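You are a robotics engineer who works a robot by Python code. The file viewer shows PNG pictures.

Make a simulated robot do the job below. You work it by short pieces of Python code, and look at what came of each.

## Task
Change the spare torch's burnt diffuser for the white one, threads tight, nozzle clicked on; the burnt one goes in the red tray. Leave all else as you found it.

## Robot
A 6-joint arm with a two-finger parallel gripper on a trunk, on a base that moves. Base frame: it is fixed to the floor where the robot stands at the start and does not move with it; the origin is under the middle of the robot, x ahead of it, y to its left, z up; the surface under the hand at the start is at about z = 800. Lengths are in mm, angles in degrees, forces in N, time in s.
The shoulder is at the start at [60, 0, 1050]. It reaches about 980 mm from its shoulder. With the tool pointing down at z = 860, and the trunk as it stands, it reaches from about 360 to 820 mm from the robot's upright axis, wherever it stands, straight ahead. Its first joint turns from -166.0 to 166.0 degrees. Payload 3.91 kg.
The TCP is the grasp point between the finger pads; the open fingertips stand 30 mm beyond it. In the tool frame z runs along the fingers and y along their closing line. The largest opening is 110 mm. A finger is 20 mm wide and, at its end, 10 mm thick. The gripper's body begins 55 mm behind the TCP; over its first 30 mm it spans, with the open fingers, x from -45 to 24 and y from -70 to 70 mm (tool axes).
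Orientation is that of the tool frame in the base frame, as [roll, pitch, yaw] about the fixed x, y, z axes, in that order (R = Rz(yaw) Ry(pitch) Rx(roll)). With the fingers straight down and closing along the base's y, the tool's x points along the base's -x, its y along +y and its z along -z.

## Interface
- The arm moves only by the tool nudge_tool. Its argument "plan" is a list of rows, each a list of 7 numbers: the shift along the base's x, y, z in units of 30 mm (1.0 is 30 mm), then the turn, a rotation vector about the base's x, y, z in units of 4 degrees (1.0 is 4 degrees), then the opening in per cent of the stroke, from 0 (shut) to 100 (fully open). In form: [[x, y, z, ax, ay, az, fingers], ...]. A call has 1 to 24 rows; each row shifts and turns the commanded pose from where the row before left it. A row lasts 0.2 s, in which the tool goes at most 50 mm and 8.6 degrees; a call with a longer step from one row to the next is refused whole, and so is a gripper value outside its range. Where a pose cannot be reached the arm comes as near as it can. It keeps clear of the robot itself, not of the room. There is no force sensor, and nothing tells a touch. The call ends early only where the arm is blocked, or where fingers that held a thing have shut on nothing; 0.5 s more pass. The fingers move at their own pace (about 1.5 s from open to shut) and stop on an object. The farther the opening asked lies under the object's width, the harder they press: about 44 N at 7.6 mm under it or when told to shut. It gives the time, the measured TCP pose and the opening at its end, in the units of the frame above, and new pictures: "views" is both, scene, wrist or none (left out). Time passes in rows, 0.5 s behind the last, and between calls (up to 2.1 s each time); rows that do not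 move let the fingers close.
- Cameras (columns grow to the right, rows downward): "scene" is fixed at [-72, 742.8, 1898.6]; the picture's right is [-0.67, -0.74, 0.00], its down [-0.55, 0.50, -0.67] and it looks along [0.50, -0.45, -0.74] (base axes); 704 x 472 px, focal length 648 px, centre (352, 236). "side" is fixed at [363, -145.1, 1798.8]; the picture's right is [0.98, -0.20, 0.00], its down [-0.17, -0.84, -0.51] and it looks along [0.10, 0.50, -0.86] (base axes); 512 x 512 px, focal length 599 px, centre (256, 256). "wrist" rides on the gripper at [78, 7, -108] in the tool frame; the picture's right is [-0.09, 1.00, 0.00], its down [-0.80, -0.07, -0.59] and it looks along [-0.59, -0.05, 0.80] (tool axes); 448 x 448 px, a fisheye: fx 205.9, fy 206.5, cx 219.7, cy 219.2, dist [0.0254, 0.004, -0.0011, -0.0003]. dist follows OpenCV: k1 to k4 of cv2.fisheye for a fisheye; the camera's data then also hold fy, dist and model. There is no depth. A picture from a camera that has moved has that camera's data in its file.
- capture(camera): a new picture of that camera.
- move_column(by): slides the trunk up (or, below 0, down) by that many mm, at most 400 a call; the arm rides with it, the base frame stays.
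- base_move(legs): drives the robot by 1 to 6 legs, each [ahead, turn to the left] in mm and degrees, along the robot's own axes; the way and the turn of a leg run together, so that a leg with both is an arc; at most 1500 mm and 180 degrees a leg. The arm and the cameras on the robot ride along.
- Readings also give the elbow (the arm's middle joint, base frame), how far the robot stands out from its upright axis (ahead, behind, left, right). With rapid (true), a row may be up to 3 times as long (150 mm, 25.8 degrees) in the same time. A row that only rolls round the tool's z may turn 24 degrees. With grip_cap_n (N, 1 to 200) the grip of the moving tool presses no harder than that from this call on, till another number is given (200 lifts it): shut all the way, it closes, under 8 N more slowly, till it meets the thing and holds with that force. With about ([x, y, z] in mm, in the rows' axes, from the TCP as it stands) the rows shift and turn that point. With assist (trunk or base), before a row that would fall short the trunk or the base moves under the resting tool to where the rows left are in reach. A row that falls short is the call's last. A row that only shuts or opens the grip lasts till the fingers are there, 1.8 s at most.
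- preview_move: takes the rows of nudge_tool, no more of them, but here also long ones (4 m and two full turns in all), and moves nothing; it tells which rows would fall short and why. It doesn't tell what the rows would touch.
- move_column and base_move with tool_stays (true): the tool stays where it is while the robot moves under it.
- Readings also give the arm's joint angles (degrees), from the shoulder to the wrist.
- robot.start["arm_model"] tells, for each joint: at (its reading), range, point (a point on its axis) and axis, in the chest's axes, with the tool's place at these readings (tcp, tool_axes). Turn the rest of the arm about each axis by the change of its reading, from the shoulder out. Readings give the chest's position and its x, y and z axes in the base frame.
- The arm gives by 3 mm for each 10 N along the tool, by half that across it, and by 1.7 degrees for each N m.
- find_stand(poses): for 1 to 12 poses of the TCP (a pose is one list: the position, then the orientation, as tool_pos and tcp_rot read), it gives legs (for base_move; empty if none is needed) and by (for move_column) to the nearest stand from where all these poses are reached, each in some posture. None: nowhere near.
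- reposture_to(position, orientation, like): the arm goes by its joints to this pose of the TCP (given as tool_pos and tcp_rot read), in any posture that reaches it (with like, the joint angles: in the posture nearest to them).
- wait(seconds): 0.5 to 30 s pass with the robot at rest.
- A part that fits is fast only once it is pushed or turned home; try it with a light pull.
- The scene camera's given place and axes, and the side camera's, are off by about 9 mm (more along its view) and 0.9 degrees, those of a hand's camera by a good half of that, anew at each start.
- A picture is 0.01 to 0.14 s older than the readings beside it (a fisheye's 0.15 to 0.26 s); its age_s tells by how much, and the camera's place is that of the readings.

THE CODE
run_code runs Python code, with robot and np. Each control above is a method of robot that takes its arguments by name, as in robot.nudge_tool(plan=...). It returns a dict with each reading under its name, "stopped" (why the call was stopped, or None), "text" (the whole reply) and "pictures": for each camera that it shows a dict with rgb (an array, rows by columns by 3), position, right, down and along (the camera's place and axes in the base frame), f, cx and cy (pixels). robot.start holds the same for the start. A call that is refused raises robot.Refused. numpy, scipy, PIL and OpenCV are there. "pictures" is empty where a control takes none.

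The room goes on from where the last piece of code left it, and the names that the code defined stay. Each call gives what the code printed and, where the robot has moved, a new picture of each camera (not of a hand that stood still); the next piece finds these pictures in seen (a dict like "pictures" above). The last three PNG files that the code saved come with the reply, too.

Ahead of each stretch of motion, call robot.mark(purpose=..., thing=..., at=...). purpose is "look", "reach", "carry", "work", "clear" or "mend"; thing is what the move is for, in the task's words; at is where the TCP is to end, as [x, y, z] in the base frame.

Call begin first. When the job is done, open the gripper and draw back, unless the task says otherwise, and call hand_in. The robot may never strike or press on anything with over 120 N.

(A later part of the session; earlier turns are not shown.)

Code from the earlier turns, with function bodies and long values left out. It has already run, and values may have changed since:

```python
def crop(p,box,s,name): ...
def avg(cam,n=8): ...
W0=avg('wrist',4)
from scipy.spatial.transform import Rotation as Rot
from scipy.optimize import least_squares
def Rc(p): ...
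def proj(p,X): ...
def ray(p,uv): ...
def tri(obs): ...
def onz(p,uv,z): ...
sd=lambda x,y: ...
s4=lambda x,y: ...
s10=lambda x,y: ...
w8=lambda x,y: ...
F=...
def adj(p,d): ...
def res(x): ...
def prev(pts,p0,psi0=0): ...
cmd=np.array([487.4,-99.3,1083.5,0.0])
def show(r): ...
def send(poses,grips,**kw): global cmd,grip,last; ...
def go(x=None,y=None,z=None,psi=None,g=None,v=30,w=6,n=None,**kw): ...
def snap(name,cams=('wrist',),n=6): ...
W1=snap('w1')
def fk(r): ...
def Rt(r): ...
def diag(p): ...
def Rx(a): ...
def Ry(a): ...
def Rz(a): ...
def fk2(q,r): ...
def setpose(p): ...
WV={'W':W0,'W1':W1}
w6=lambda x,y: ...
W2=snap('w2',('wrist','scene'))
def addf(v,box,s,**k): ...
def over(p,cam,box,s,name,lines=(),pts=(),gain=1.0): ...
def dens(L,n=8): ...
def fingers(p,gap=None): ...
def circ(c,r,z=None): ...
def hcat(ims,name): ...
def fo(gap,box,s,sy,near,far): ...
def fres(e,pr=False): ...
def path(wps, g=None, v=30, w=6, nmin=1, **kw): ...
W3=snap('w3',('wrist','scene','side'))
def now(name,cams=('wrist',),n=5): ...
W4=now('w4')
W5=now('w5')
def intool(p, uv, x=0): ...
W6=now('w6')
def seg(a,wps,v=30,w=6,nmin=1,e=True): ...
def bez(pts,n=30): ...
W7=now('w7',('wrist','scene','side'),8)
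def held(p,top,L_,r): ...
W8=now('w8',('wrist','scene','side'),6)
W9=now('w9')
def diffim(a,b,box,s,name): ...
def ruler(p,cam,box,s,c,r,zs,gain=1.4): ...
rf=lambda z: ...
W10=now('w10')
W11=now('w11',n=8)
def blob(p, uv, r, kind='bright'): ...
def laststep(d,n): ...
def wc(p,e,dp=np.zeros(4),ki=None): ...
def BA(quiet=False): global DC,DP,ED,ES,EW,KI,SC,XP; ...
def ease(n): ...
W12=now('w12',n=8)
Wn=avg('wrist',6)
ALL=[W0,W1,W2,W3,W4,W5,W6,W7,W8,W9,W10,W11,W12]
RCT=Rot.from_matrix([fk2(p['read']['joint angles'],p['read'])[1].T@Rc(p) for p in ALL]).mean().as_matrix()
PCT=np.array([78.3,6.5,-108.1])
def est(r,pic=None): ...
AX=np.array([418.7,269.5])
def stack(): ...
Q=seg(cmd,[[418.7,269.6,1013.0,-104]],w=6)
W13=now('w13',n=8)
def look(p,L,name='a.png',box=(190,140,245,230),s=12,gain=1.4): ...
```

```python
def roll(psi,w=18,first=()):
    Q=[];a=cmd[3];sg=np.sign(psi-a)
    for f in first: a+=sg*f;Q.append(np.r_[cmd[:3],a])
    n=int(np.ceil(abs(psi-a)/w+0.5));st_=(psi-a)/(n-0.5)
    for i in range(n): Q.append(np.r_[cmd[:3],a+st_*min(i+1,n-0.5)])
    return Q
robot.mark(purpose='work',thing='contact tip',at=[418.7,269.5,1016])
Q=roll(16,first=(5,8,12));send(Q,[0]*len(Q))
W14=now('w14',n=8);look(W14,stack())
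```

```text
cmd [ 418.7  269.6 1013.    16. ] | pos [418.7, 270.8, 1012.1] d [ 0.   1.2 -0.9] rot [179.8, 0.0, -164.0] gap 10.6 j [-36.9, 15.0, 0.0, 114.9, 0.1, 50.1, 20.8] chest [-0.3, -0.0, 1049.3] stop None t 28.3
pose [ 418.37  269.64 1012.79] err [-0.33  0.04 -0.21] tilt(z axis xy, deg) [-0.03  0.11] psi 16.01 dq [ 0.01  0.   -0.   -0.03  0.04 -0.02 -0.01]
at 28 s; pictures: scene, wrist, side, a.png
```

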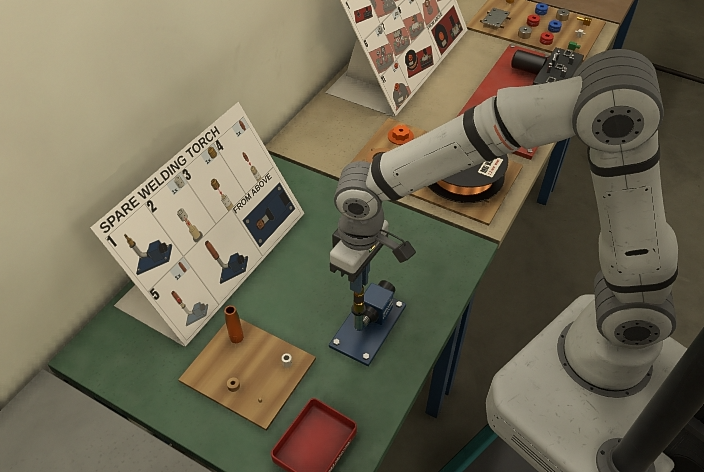

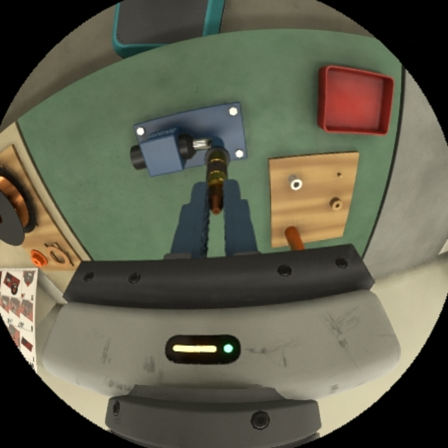

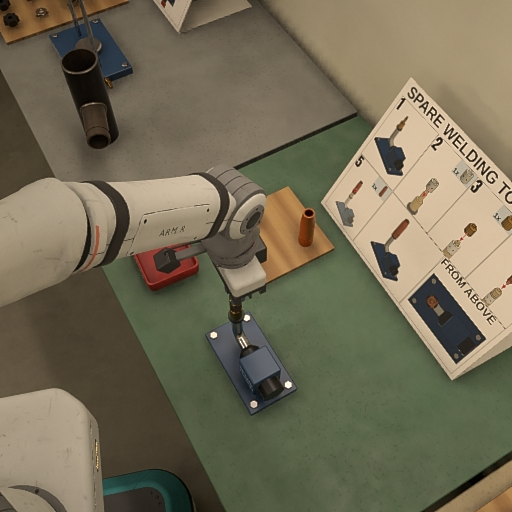

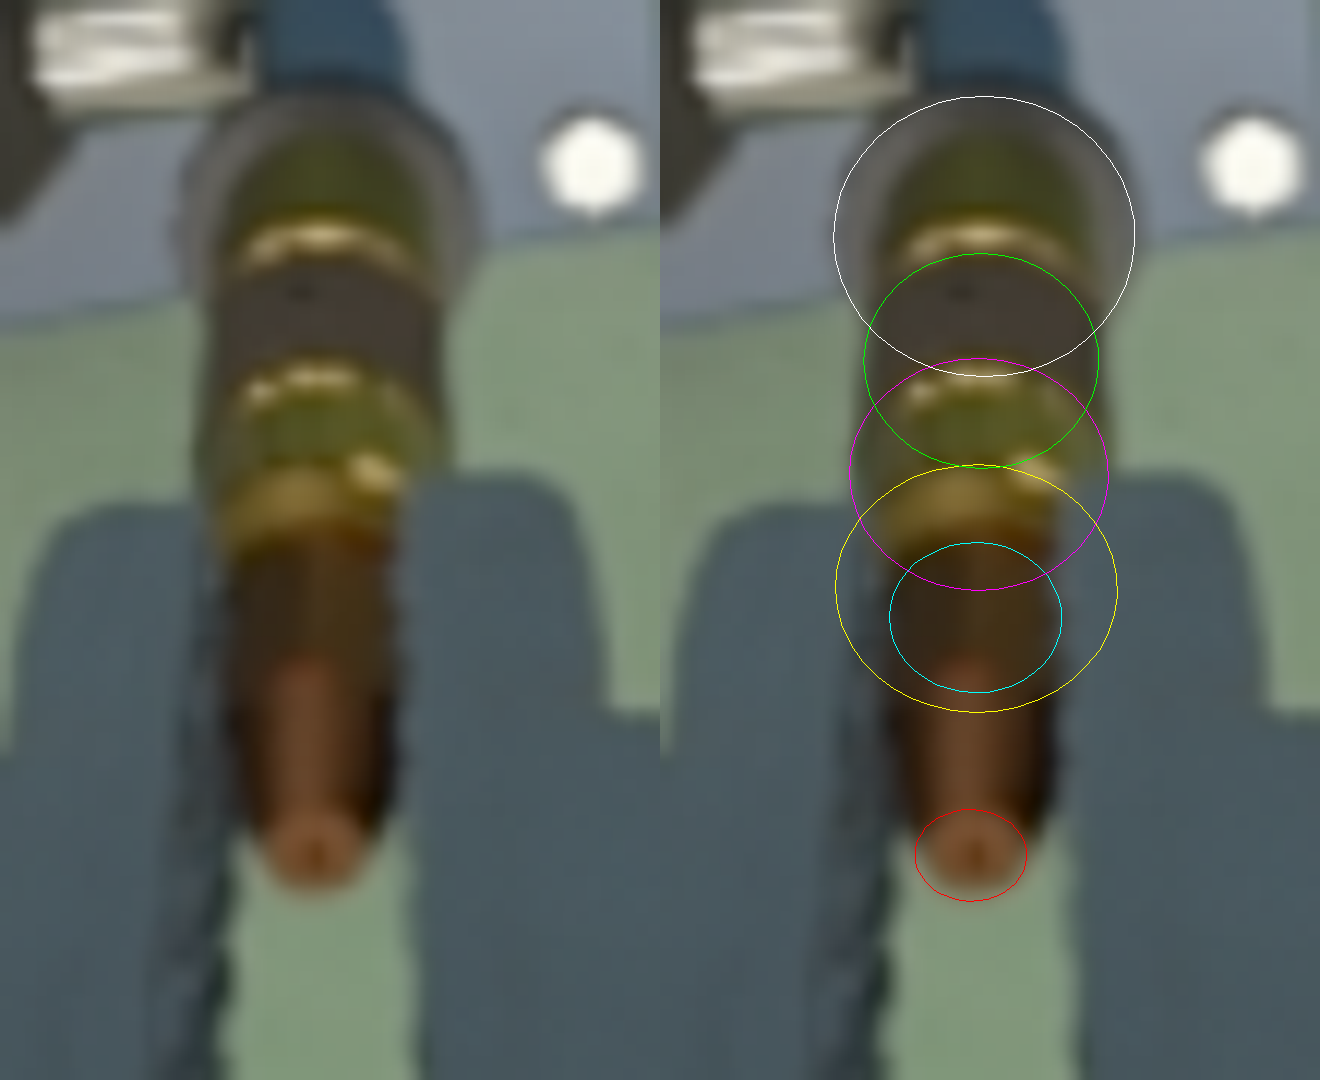

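```python
def roll2(a,psi,w=20):
    n=int(np.ceil(abs(psi-a[3])/w+0.5));st_=(psi-a[3])/(n-0.5)
    return [np.r_[a[:3],a[3]+st_*min(i+1,n-0.5)] for i in range(n)]
Q=[np.r_[AX,1014.5,24]];Q+=roll2(Q[-1],188);Q+=[np.r_[AX,1016.5,196]]*2
send(Q,[0]*len(Q))
W15=now('w15',n=8);look(W15,stack())
```

```text
cmd [ 418.7  269.5 1016.5  196. ] | pos [420.3, 269.2, 1012.6] d [ 1.6 -0.3 -3.9] rot [179.9, 0.2, 16.1] gap 10.6 j [-36.9, 15.1, 0.0, 114.6, 0.0, 50.5, -159.2] chest [-0.4, 0.1, 1049.2] stop None t 30.8
pose [ 418.83  269.56 1013.22] err [ 0.13  0.06 -3.28] tilt(z axis xy, deg) [-0.16 -0.15] psi -163.91 dq [ 0.02  0.02  0.    0.01 -0.02 -0.01  0.  ]
at 31 s; pictures: scene, wrist, side, a.png
```

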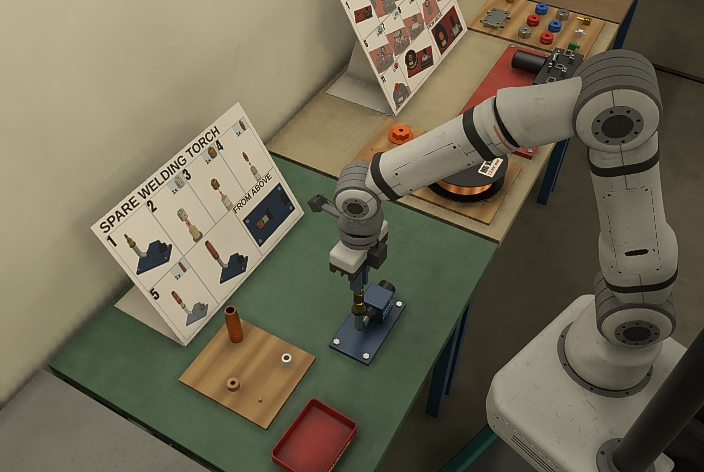

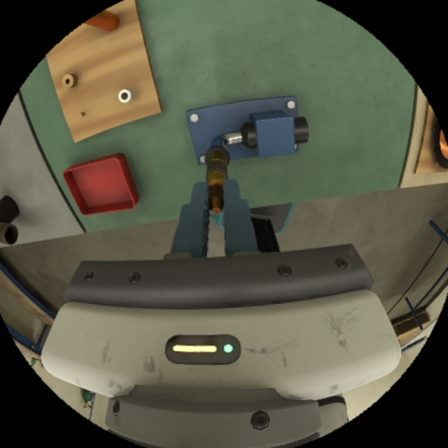

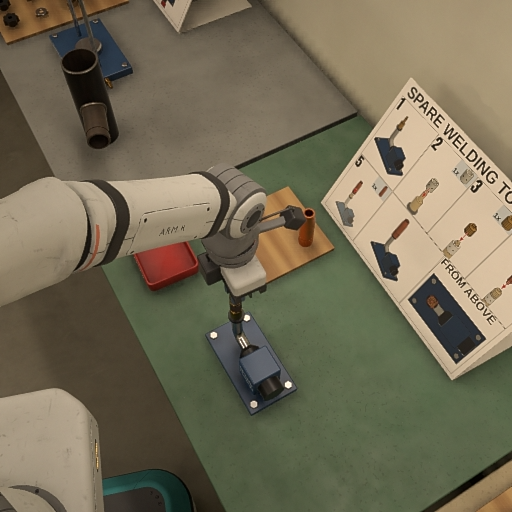

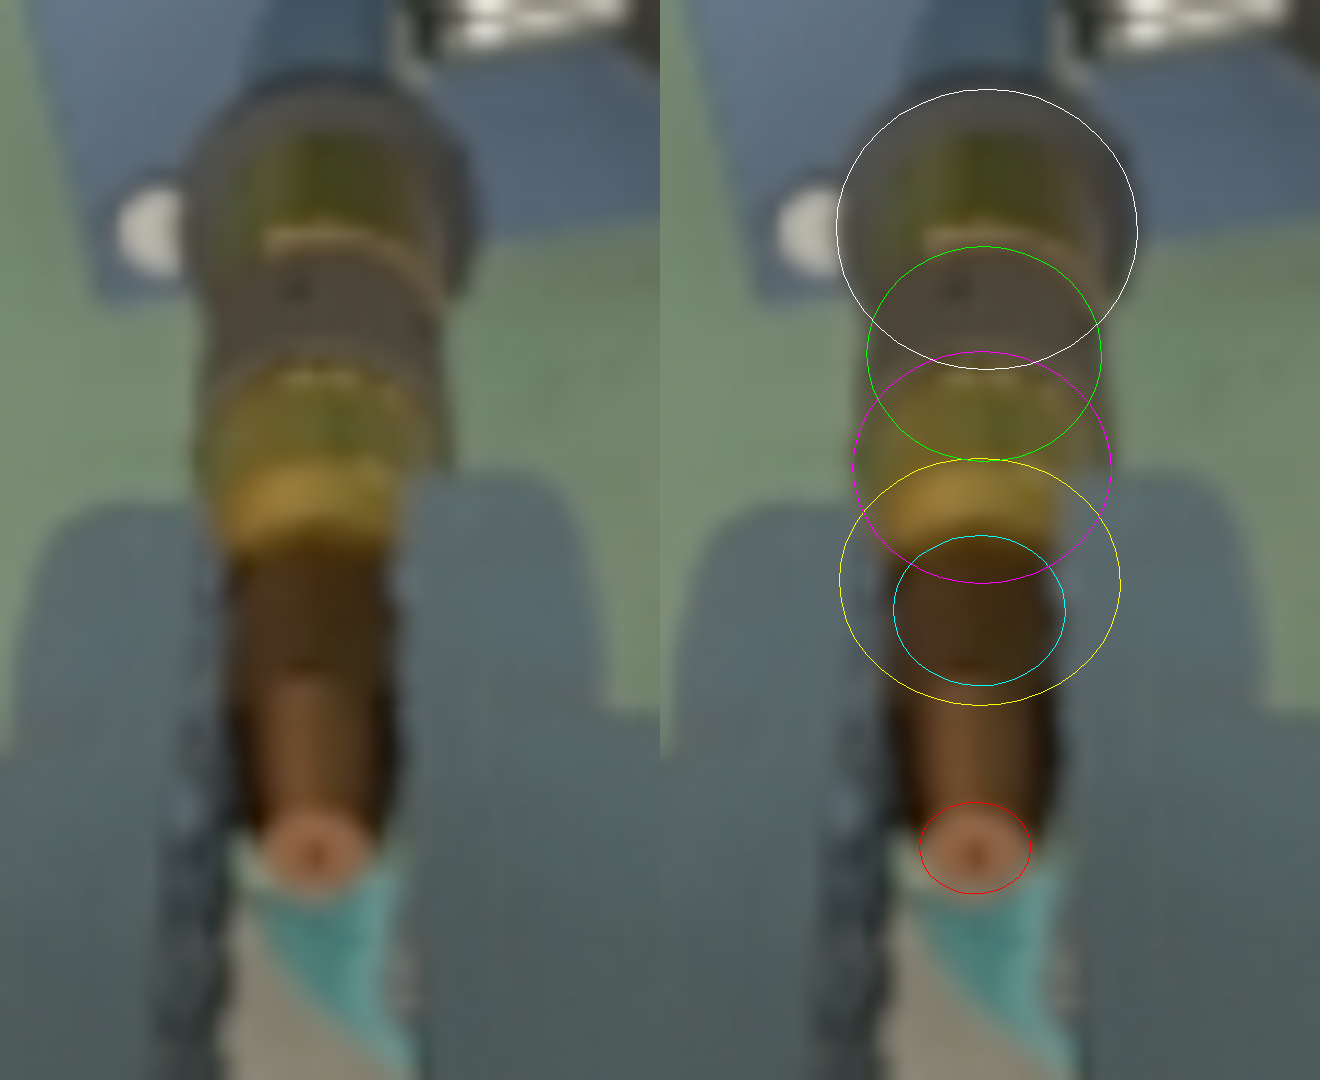

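```python
def rewind(z_rel,z_new,psi,g):
    Q=[np.r_[AX,z_rel,cmd[3]]]*2;G=[0,g]
    a=np.r_[AX,z_new,cmd[3]+np.sign(psi-cmd[3])*8];R_=[a]+roll2(a,psi,23.5)
    Q+=R_+[R_[-1]];G+=[g]*len(R_)+[0]
    return send(Q,G)
def unscrew(psi,z1,z2):
    Q=[np.r_[AX,z1,cmd[3]+8]];Q+=roll2(Q[-1],psi-8,21);Q+=[np.r_[AX,z2,psi]]*2
    return send(Q,[0]*len(Q))
rewind(1013.9,1014,-104,17)
W16=now('w16',n=4)
if abs(last['finger_gap']-10.6)<0.6:
    unscrew(196,1015.5,1017.5)
    W17=now('w17',n=8);look(W17,stack())
```

```text
cmd [ 418.7  269.5 1014.  -104. ] | pos [420.4, 269.3, 1012.8] d [ 1.7 -0.2 -1.2] rot [-179.6, 0.3, 75.7] gap 10.7 j [-36.8, 15.1, 0.0, 114.5, 0.2, 50.6, 141.0] chest [-0.5, 0.1, 1049.3] stop None t 35.4
pose [ 419.02  269.42 1013.68] err [ 0.32 -0.08 -0.32] tilt(z axis xy, deg) [-0.29 -0.07] psi -104.31 dq [ 0.02  0.03  0.    0.03 -0.03  0.02 -0.02]
cmd [ 418.7  269.5 1017.5  196. ] | pos [419.3, 270.4, 1014.3] d [ 0.6  0.9 -3.2] rot [180.0, 0.1, 15.9] gap 10.6 j [-36.9, 14.9, 0.0, 114.6, 0.0, 50.6, -159.2] chest [-0.2, -0.0, 1049.1] stop None t 39.2
pose [ 418.77  269.32 1014.61] err [ 0.07 -0.18 -2.89] tilt(z axis xy, deg) [-0.12 -0.07] psi -163.96 dq [0.03 0.02 0.   0.01 0.02 0.   0.02]
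at 39 s; pictures: scene, wrist, side, a.png
```

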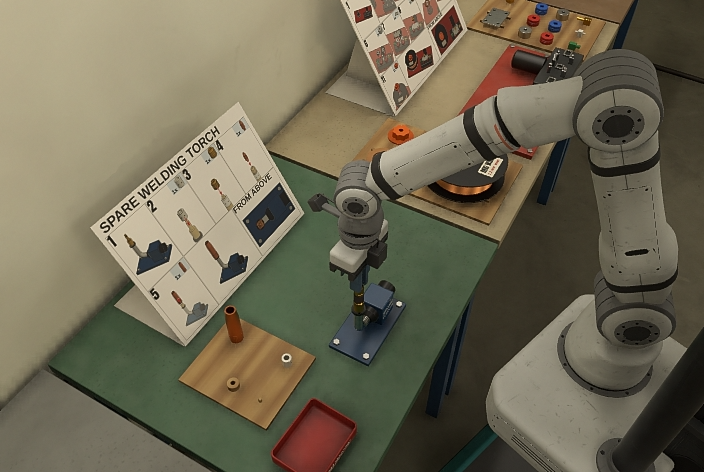

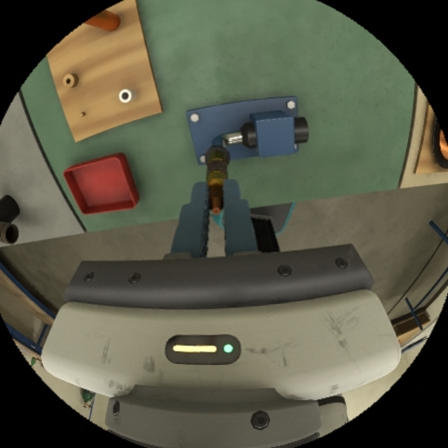

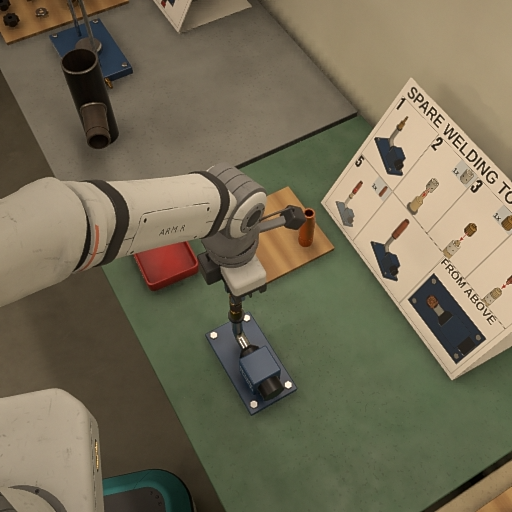

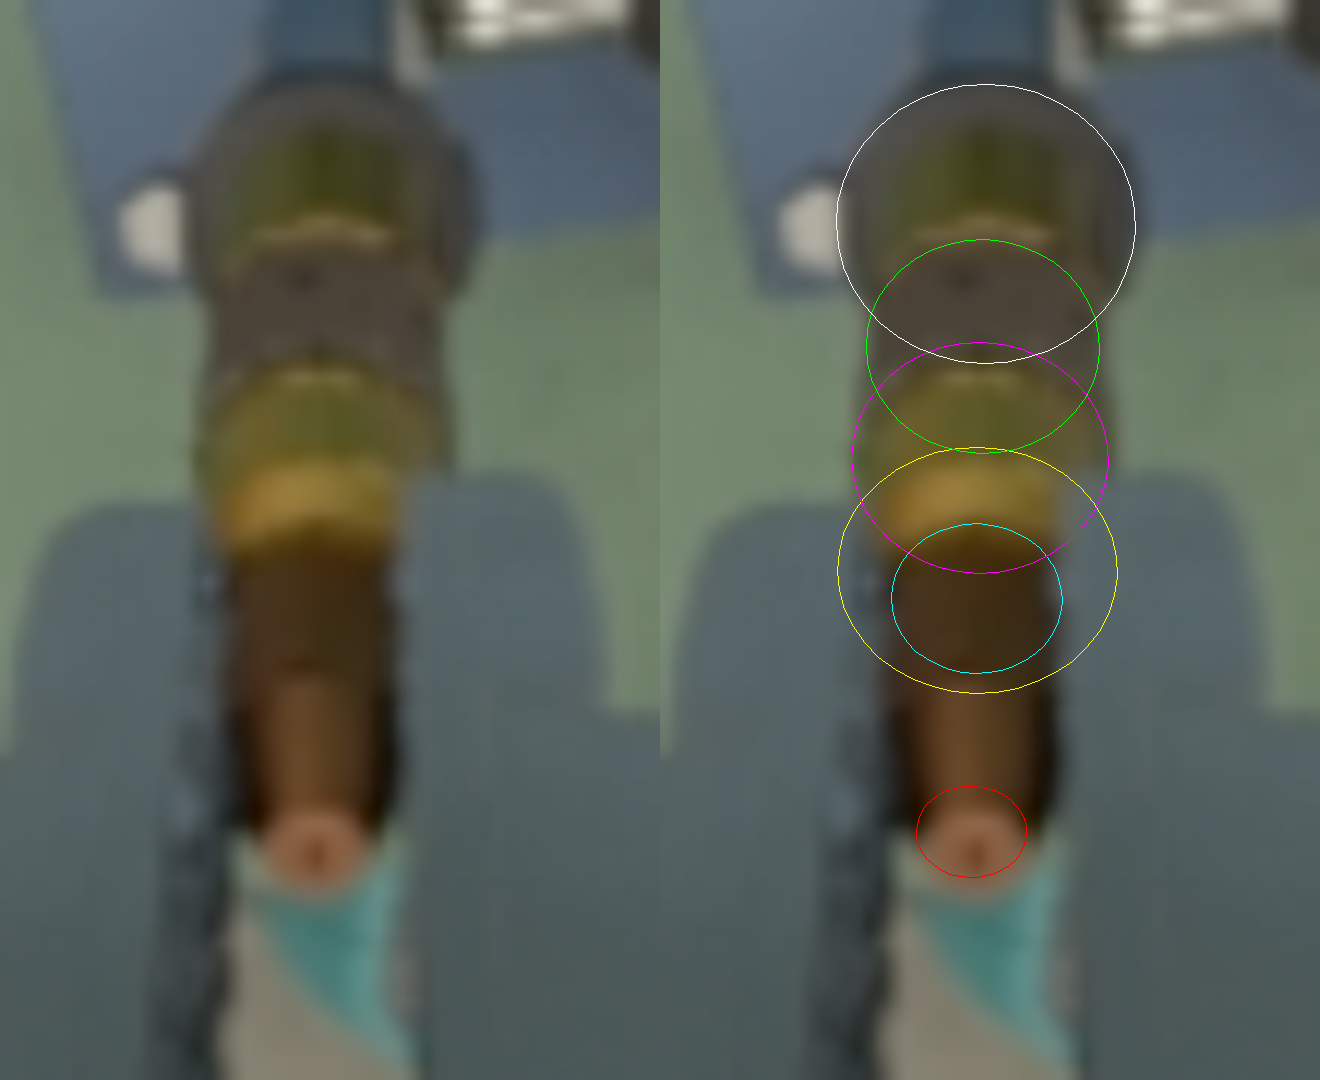

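```python
hcat([over(p,None,(200,148,233,195),11,None,gain=1.5) for p in (W13,W16,W15,W17)],'a.png')
import matplotlib
def prof(p,x0=215,x1=220): return np.asarray(p['rgb'])[150:195,x0:x1].mean(1)
for p in (W13,W16,W15,W17):
    a=prof(p);print(np.round((a[:,1]-a[:,2])).astype(int))
```

```text
Traceback (most recent call last):
  File "code32", line 3, in <module>
    import matplotlib
ModuleNotFoundError: No module named 'matplotlib'
at 39 s; pictures: a.png
```

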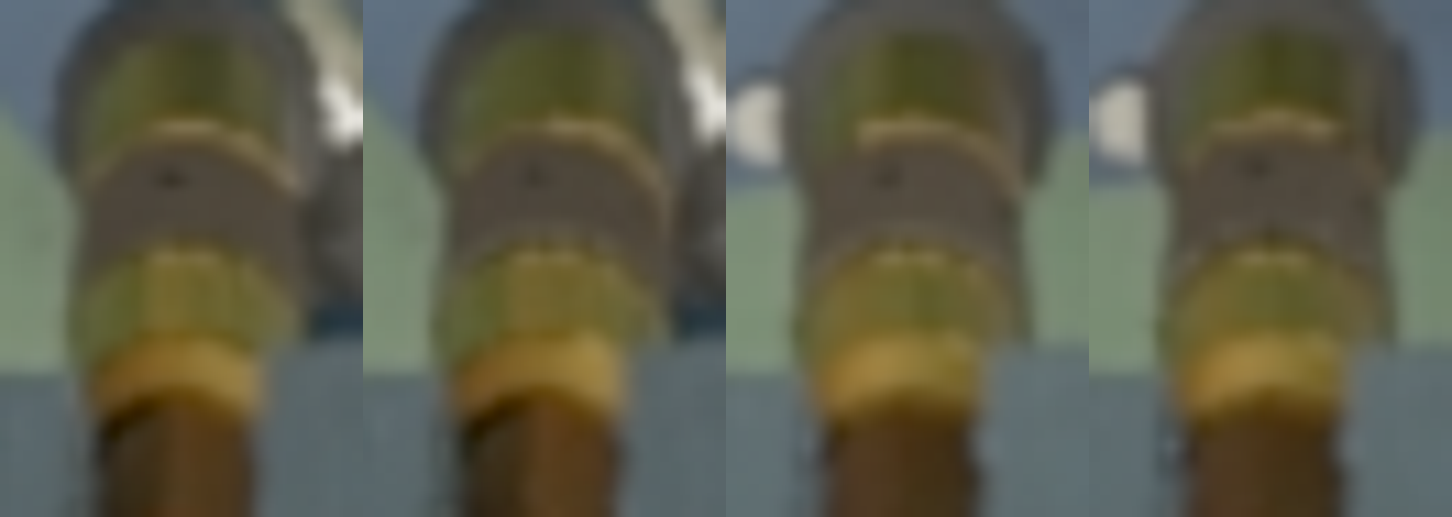

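```python
robot.mark(purpose='work',thing='contact tip with its holder',at=[418.7,269.5,1019])
rewind(1015,1014.8,-104,17)
W18=now('w18',n=4)
if abs(last['finger_gap']-10.6)<0.6:
    unscrew(46,1016.8,1018.5)
    W19=now('w19',n=8);look(W19,stack())
```

```text
cmd [ 418.7  269.5 1014.8 -104. ] | pos [418.9, 270.2, 1013.3] d [ 0.2  0.7 -1.5] rot [-179.9, 0.1, 75.8] gap 10.5 j [-36.9, 15.1, 0.0, 114.6, 0.0, 50.5, 141.1] chest [-0.3, -0.0, 1049.3] stop None t 43.6
pose [ 419.07  269.79 1013.86] err [ 0.37  0.29 -0.94] tilt(z axis xy, deg) [-0.09 -0.08] psi -104.18 dq [ 0.   -0.04  0.   -0.01 -0.01 -0.03 -0.02]
cmd [ 418.7  269.5 1018.5   46. ] | pos [418.0, 268.5, 1014.8] d [-0.7 -1.  -3.7] rot [179.9, -0.1, -134.0] gap 10.5 j [-36.9, 14.8, 0.0, 114.8, 0.0, 50.5, -9.1] chest [0.2, 0.3, 1049.1] stop None t 45.8
pose [ 418.38  269.11 1014.38] err [-0.32 -0.39 -4.12] tilt(z axis xy, deg) [-0.09 -0.09] psi 46.02 dq [ 0.   -0.02 -0.    0.   -0.03  0.   -0.01]
at 46 s; pictures: scene, wrist, side, a.png
```

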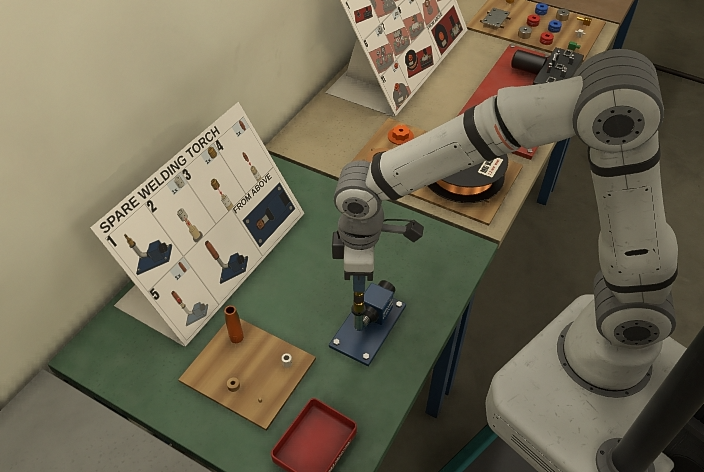

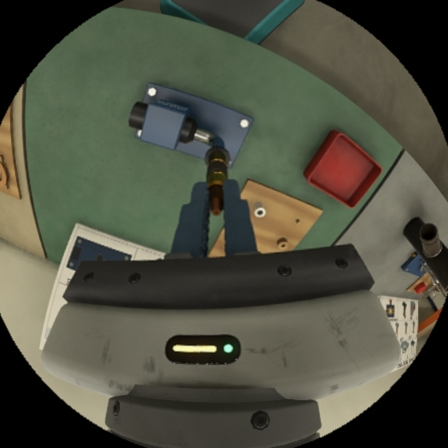

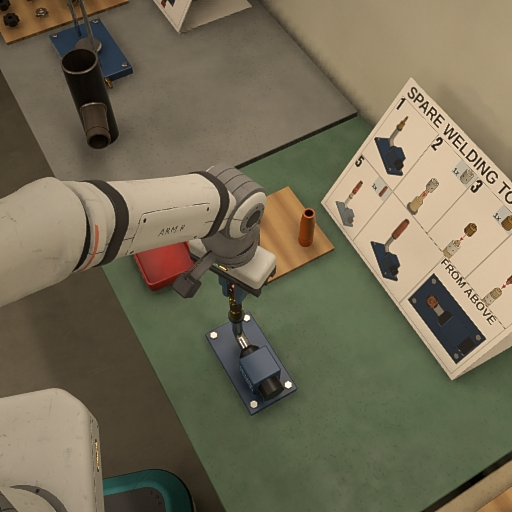

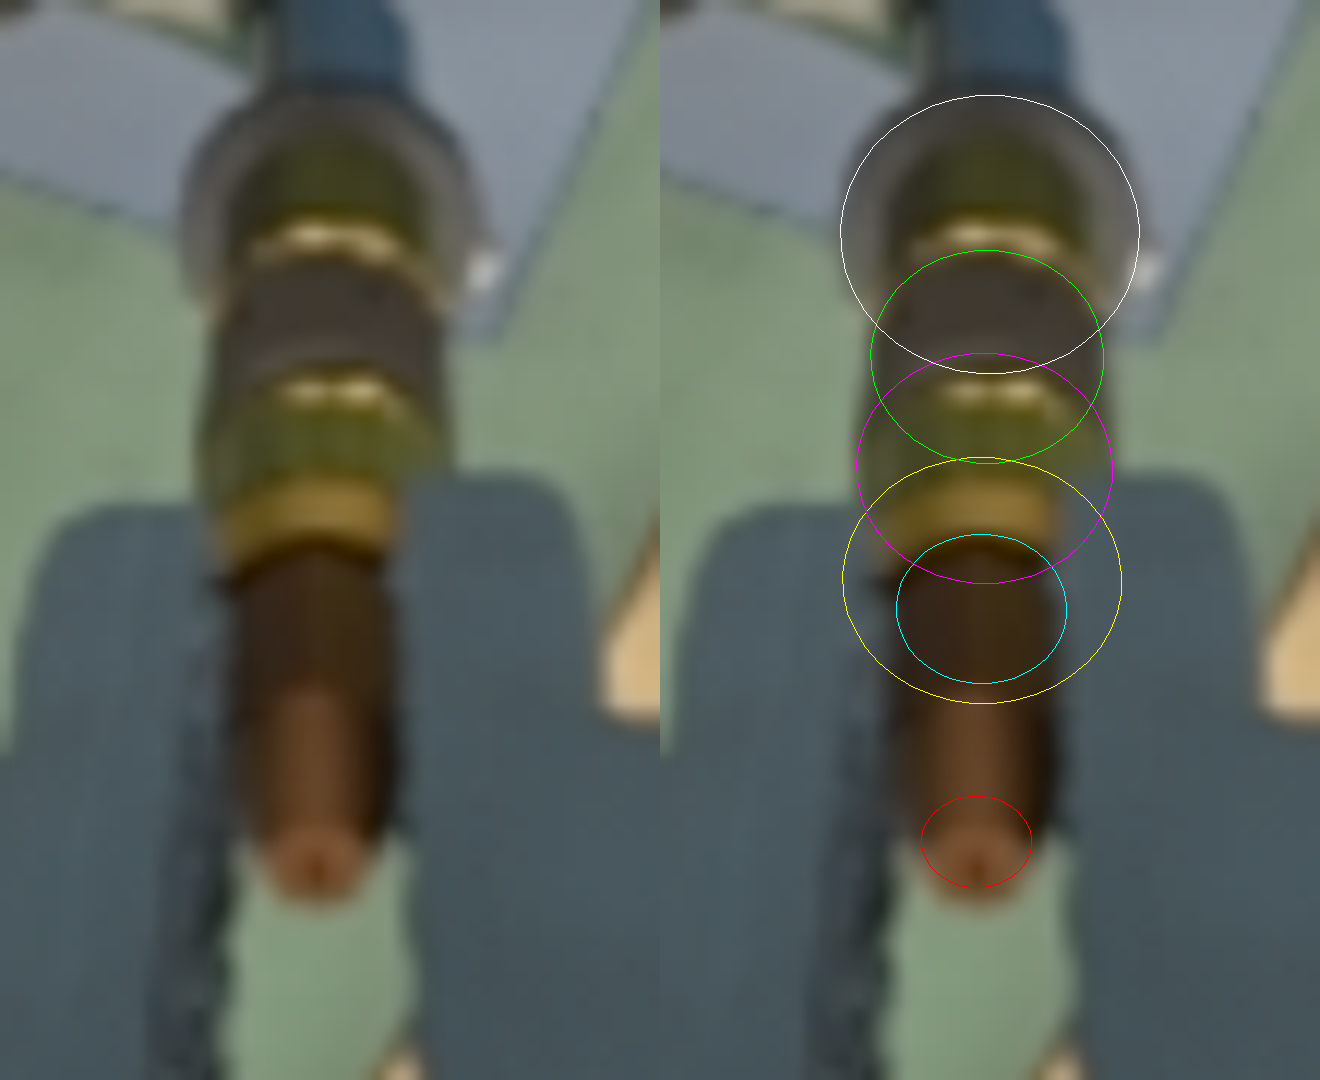

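```python
unscrew(196,1018,1018.5)
W20=now('w20',n=8);look(W20,stack())
```

```text
cmd [ 418.7  269.5 1018.5  196. ] | pos [419.1, 270.2, 1015.5] d [ 0.4  0.7 -3. ] rot [179.7, 0.0, 16.2] gap 10.5 j [-37.1, 14.9, 0.0, 114.6, -0.4, 50.6, -158.8] chest [0.3, -0.0, 1049.2] stop None t 48.0
pose [ 418.97  269.88 1014.95] err [ 0.27  0.38 -3.55] tilt(z axis xy, deg) [ 0.09 -0.28] psi -163.86 dq [ 0.01 -0.04 -0.    0.01  0.02 -0.   -0.  ]
at 48 s; pictures: scene, wrist, side, a.png
```

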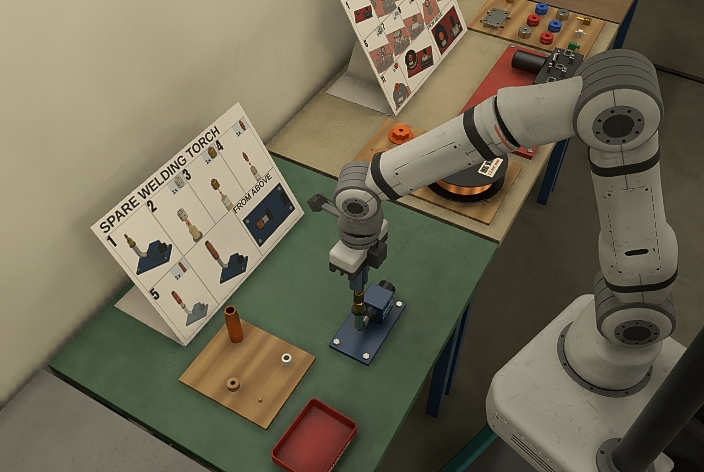

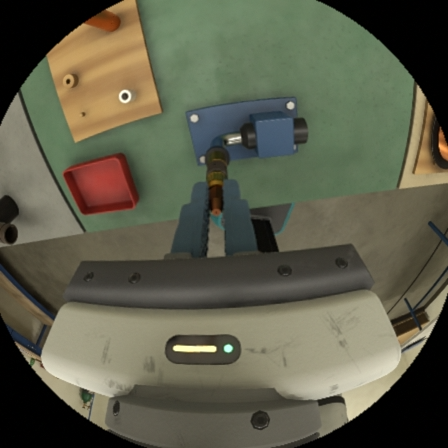

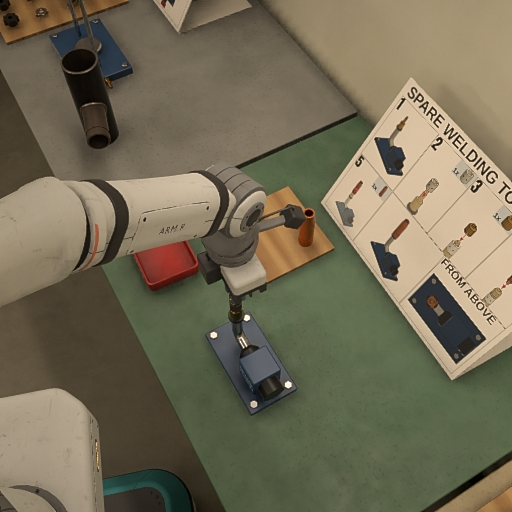

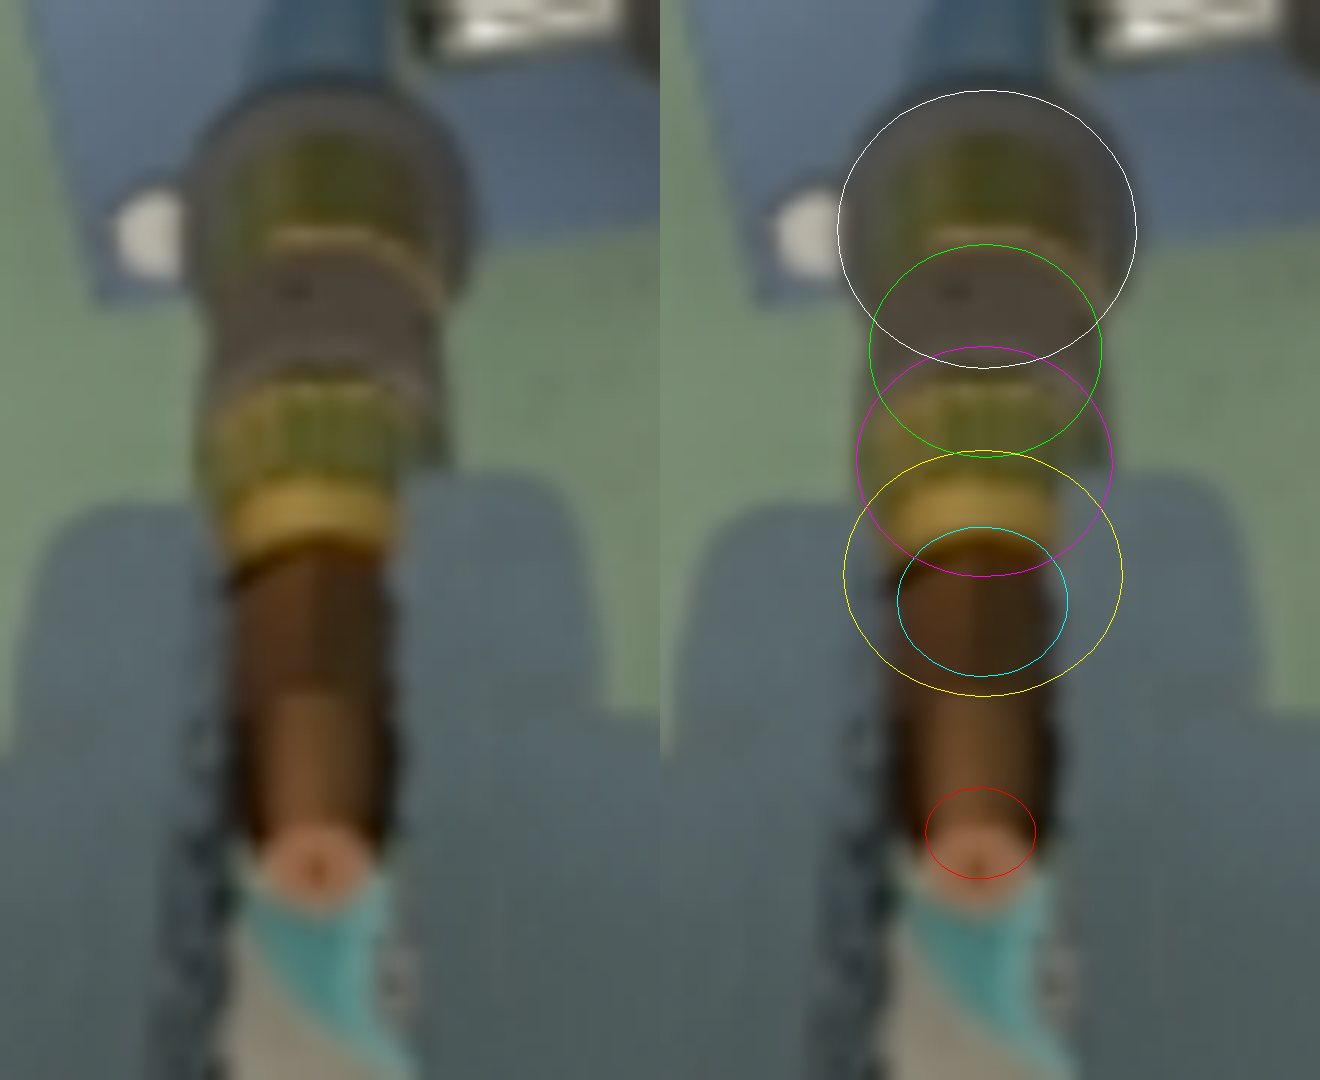

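```python
rewind(1015.8,1017,-104,17)
W21=now('w21',n=4)
if abs(last['finger_gap']-10.6)<0.6:
    unscrew(96,1018.8,1020.5)
    W22=now('w22',n=8);look(W22,stack())
```

```text
cmd [ 418.7  269.5 1017.  -104. ] | pos [419.0, 269.8, 1015.9] d [ 0.3  0.3 -1.1] rot [179.9, 0.2, 76.2] gap 10.6 j [-37.1, 14.9, 0.0, 114.4, -0.3, 50.9, 141.1] chest [-0.3, 0.1, 1049.3] stop None t 52.2
pose [ 418.87  270.28 1016.33] err [ 0.17  0.78 -0.67] tilt(z axis xy, deg) [ 0.02 -0.27] psi -103.87 dq [ 0.05 -0.02 -0.   -0.01  0.01 -0.03  0.  ]
cmd [ 418.7  269.5 1020.5   96. ] | pos [419.1, 268.2, 1017.1] d [ 0.4 -1.3 -3.4] rot [-180.0, -0.3, -83.7] gap 10.6 j [-37.0, 14.7, 0.0, 114.5, -0.3, 51.0, -59.0] chest [-0.0, -0.2, 1049.2] stop None t 55.0
pose [ 418.67  268.9  1017.24] err [-0.03 -0.6  -3.26] tilt(z axis xy, deg) [ 0.02 -0.29] psi 96.24 dq [-0.   -0.02  0.   -0.01 -0.04 -0.02 -0.02]
at 55 s; pictures: scene, wrist, side, a.png
```

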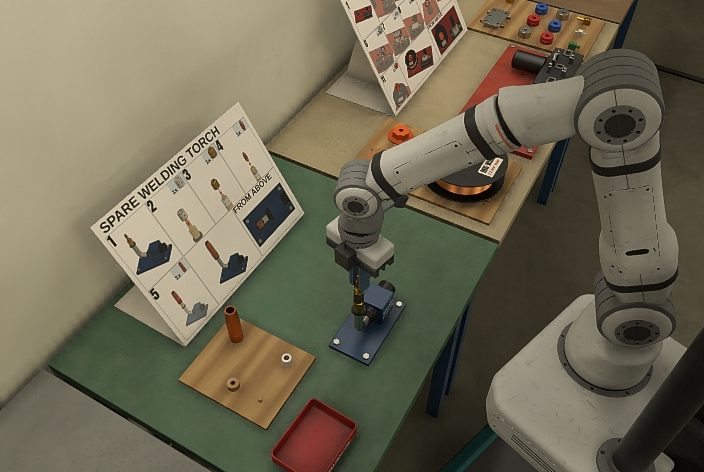

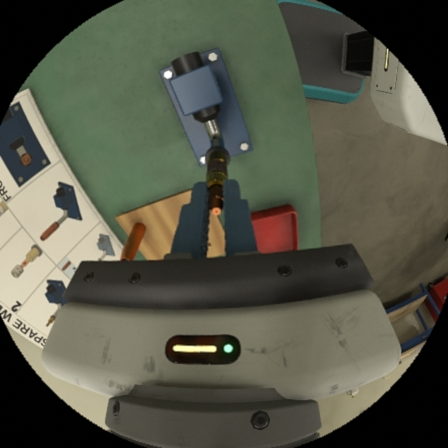

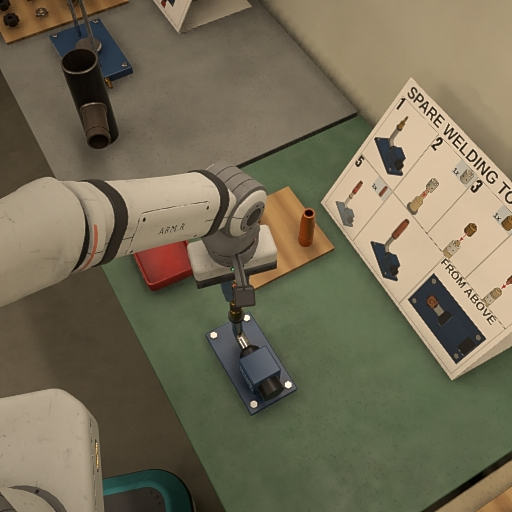

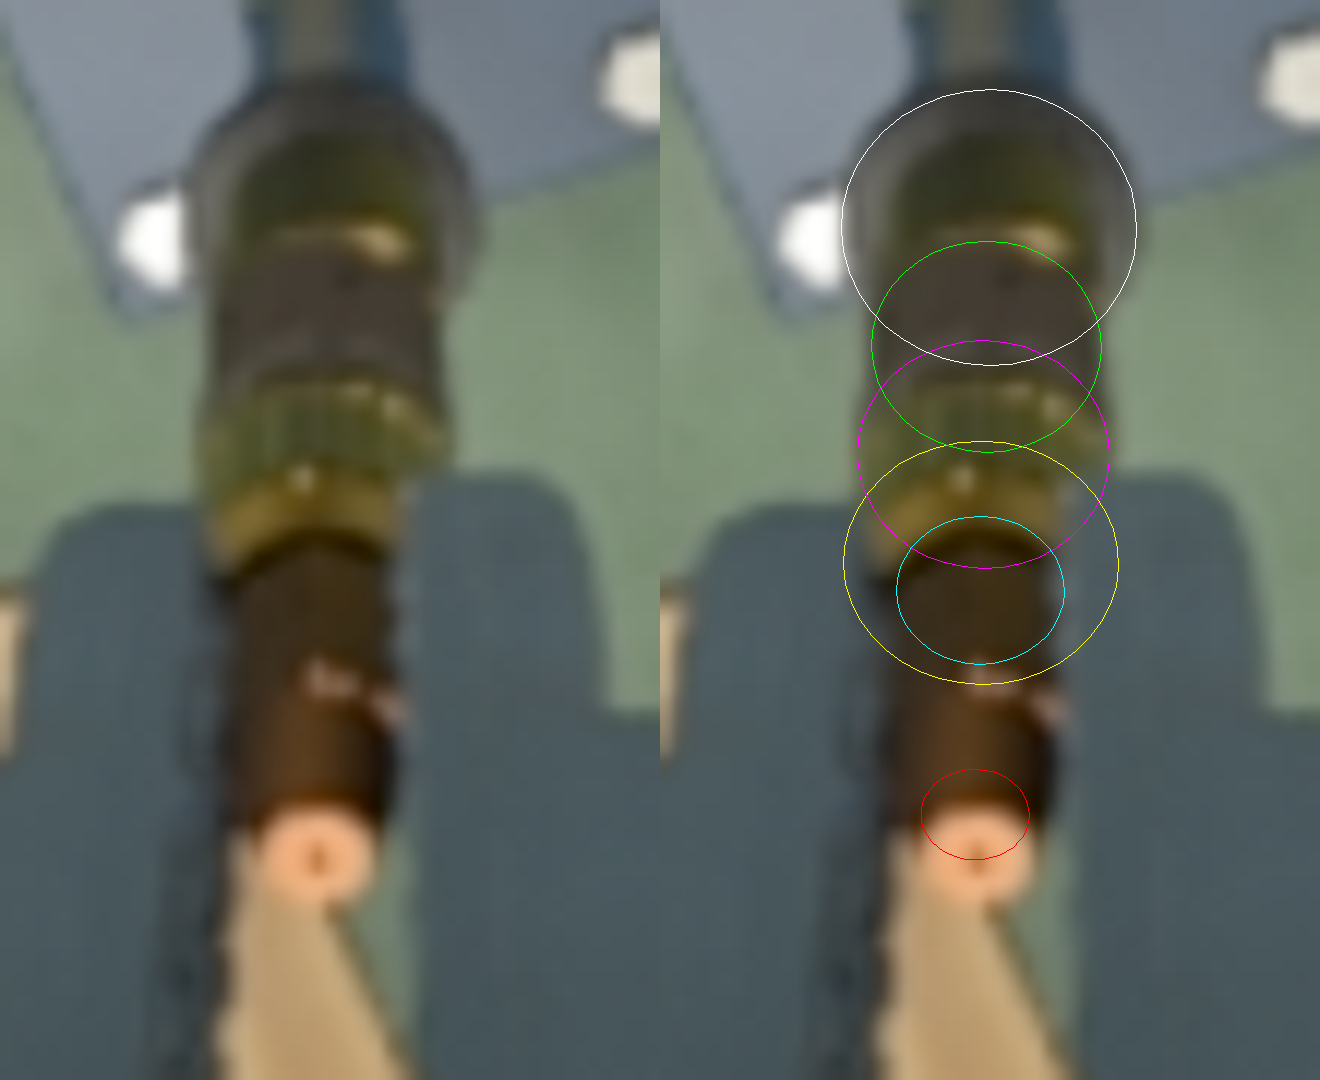

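```python
unscrew(196,1020.5,1021)
W23=now('w23',n=8);look(W23,stack())
```

```text
cmd [ 418.7  269.5 1021.   196. ] | pos [420.3, 270.2, 1018.0] d [ 1.6  0.7 -3. ] rot [179.9, 0.0, 16.1] gap 10.6 j [-37.0, 14.7, 0.0, 114.3, -0.2, 51.0, -159.1] chest [0.3, -0.0, 1049.2] stop None t 56.7
pose [ 419.83  269.82 1017.86] err [ 1.13  0.32 -3.14] tilt(z axis xy, deg) [ 0.03 -0.11] psi -163.9 dq [ 0.06 -0.01  0.    0.03  0.03  0.    0.04]
at 57 s; pictures: scene, wrist, side, a.png
```

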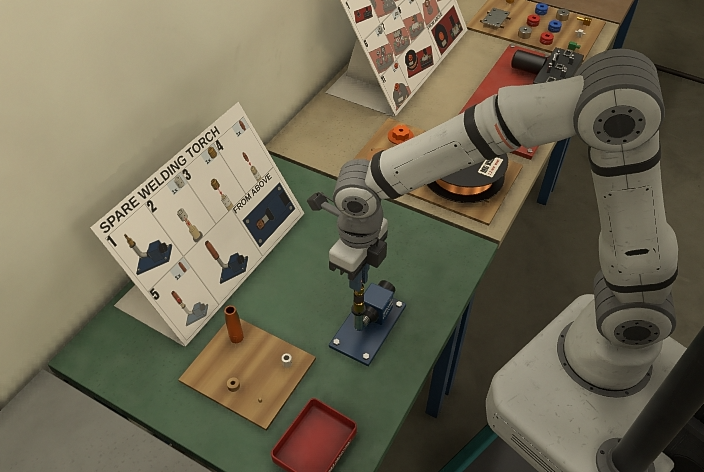

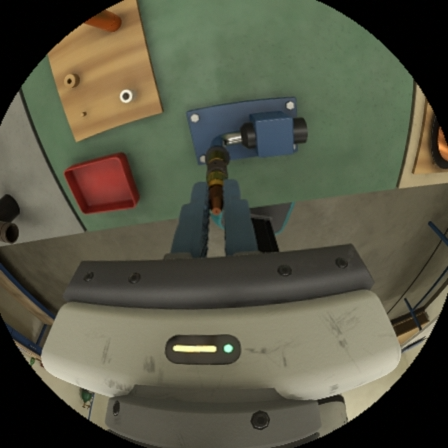

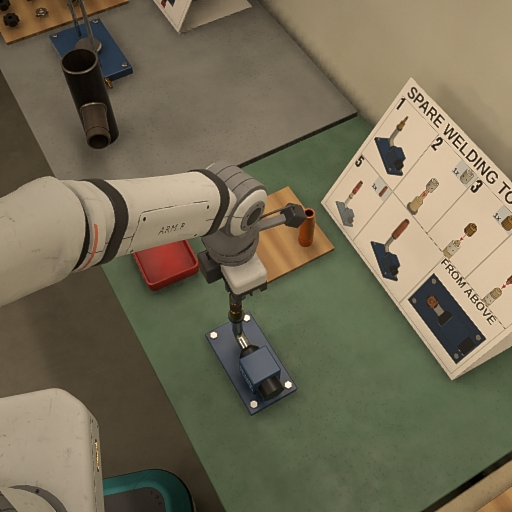

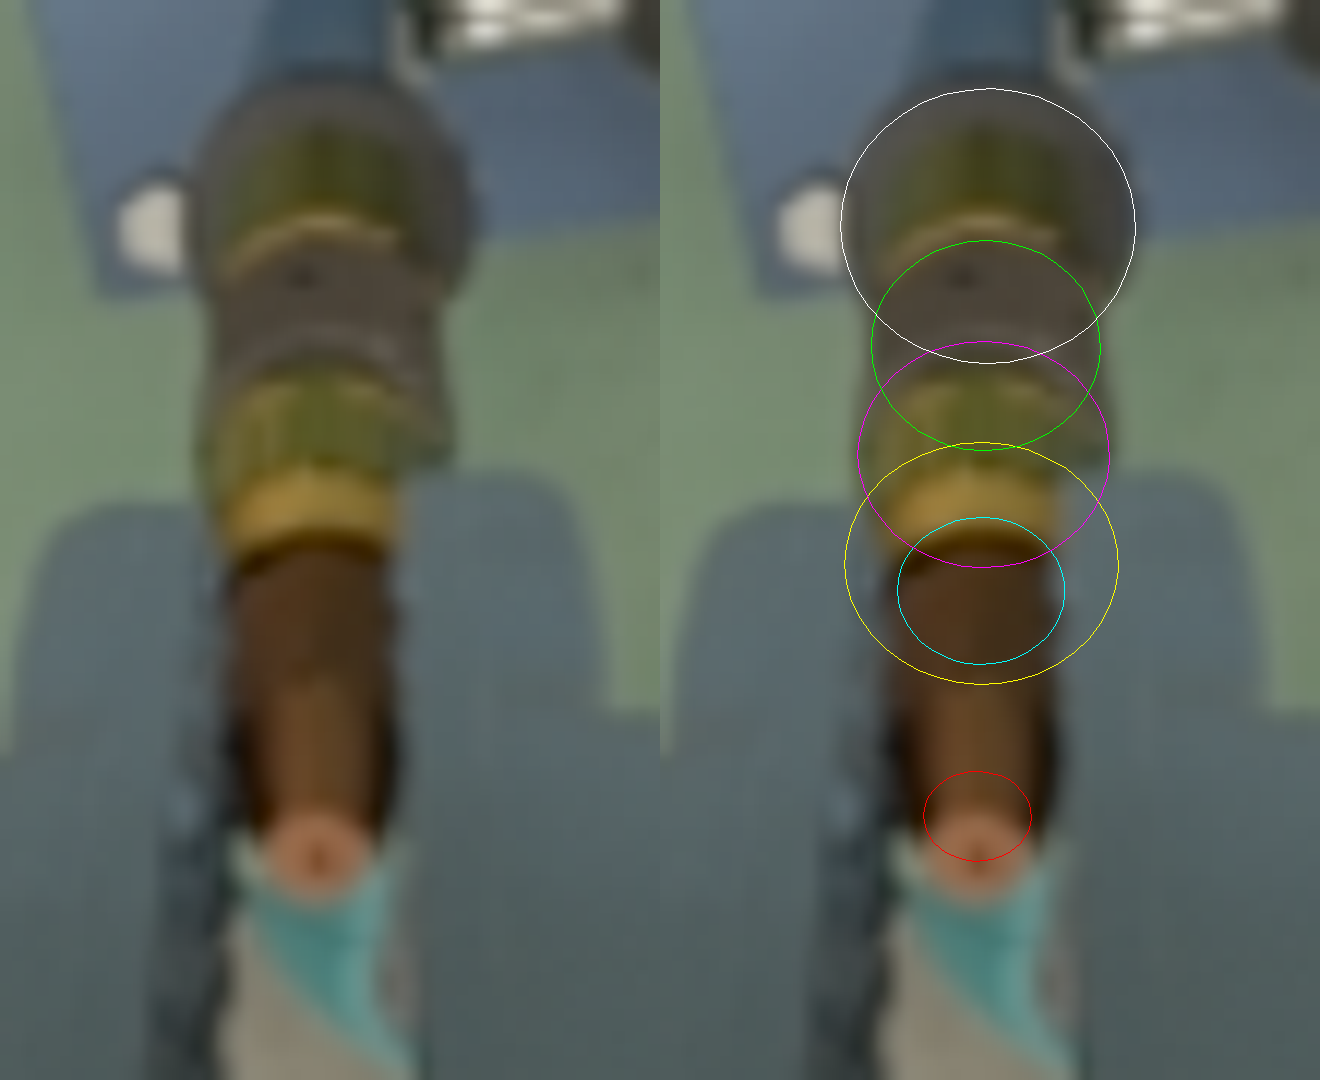

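```python
rewind(1018.2,1018.2,-104,17)
W24=now('w24',n=4)
if abs(last['finger_gap']-10.6)<0.6:
    unscrew(36,1020.3,1022)
    W25=now('w25',n=8);look(W25,stack())
```

```text
cmd [ 418.7  269.5 1018.2 -104. ] | pos [418.7, 269.5, 1017.4] d [ 0.   0.  -0.8] rot [-179.9, 0.2, 75.9] gap 10.7 j [-36.9, 14.8, 0.0, 114.3, 0.0, 51.0, 141.0] chest [-0.4, 0.1, 1049.3] stop None t 61.3
pose [ 419.09  269.86 1017.39] err [ 0.39  0.36 -0.81] tilt(z axis xy, deg) [-0.11 -0.09] psi -104.12 dq [ 0.01 -0.   -0.    0.02 -0.    0.02  0.  ]
cmd [ 418.7  269.5 1022.    36. ] | pos [418.4, 268.9, 1018.4] d [-0.3 -0.6 -3.6] rot [179.9, -0.1, -143.8] gap 10.6 j [-36.8, 14.5, 0.0, 114.6, 0.1, 51.0, 0.5] chest [-0.0, 0.5, 1049.1] stop None t 63.5
pose [ 418.4   268.76 1017.79] err [-0.3  -0.74 -4.21] tilt(z axis xy, deg) [-0.14 -0.02] psi 36.2 dq [ 0.02 -0.01  0.   -0.    0.01  0.    0.01]
at 63 s; pictures: scene, wrist, side, a.png
```

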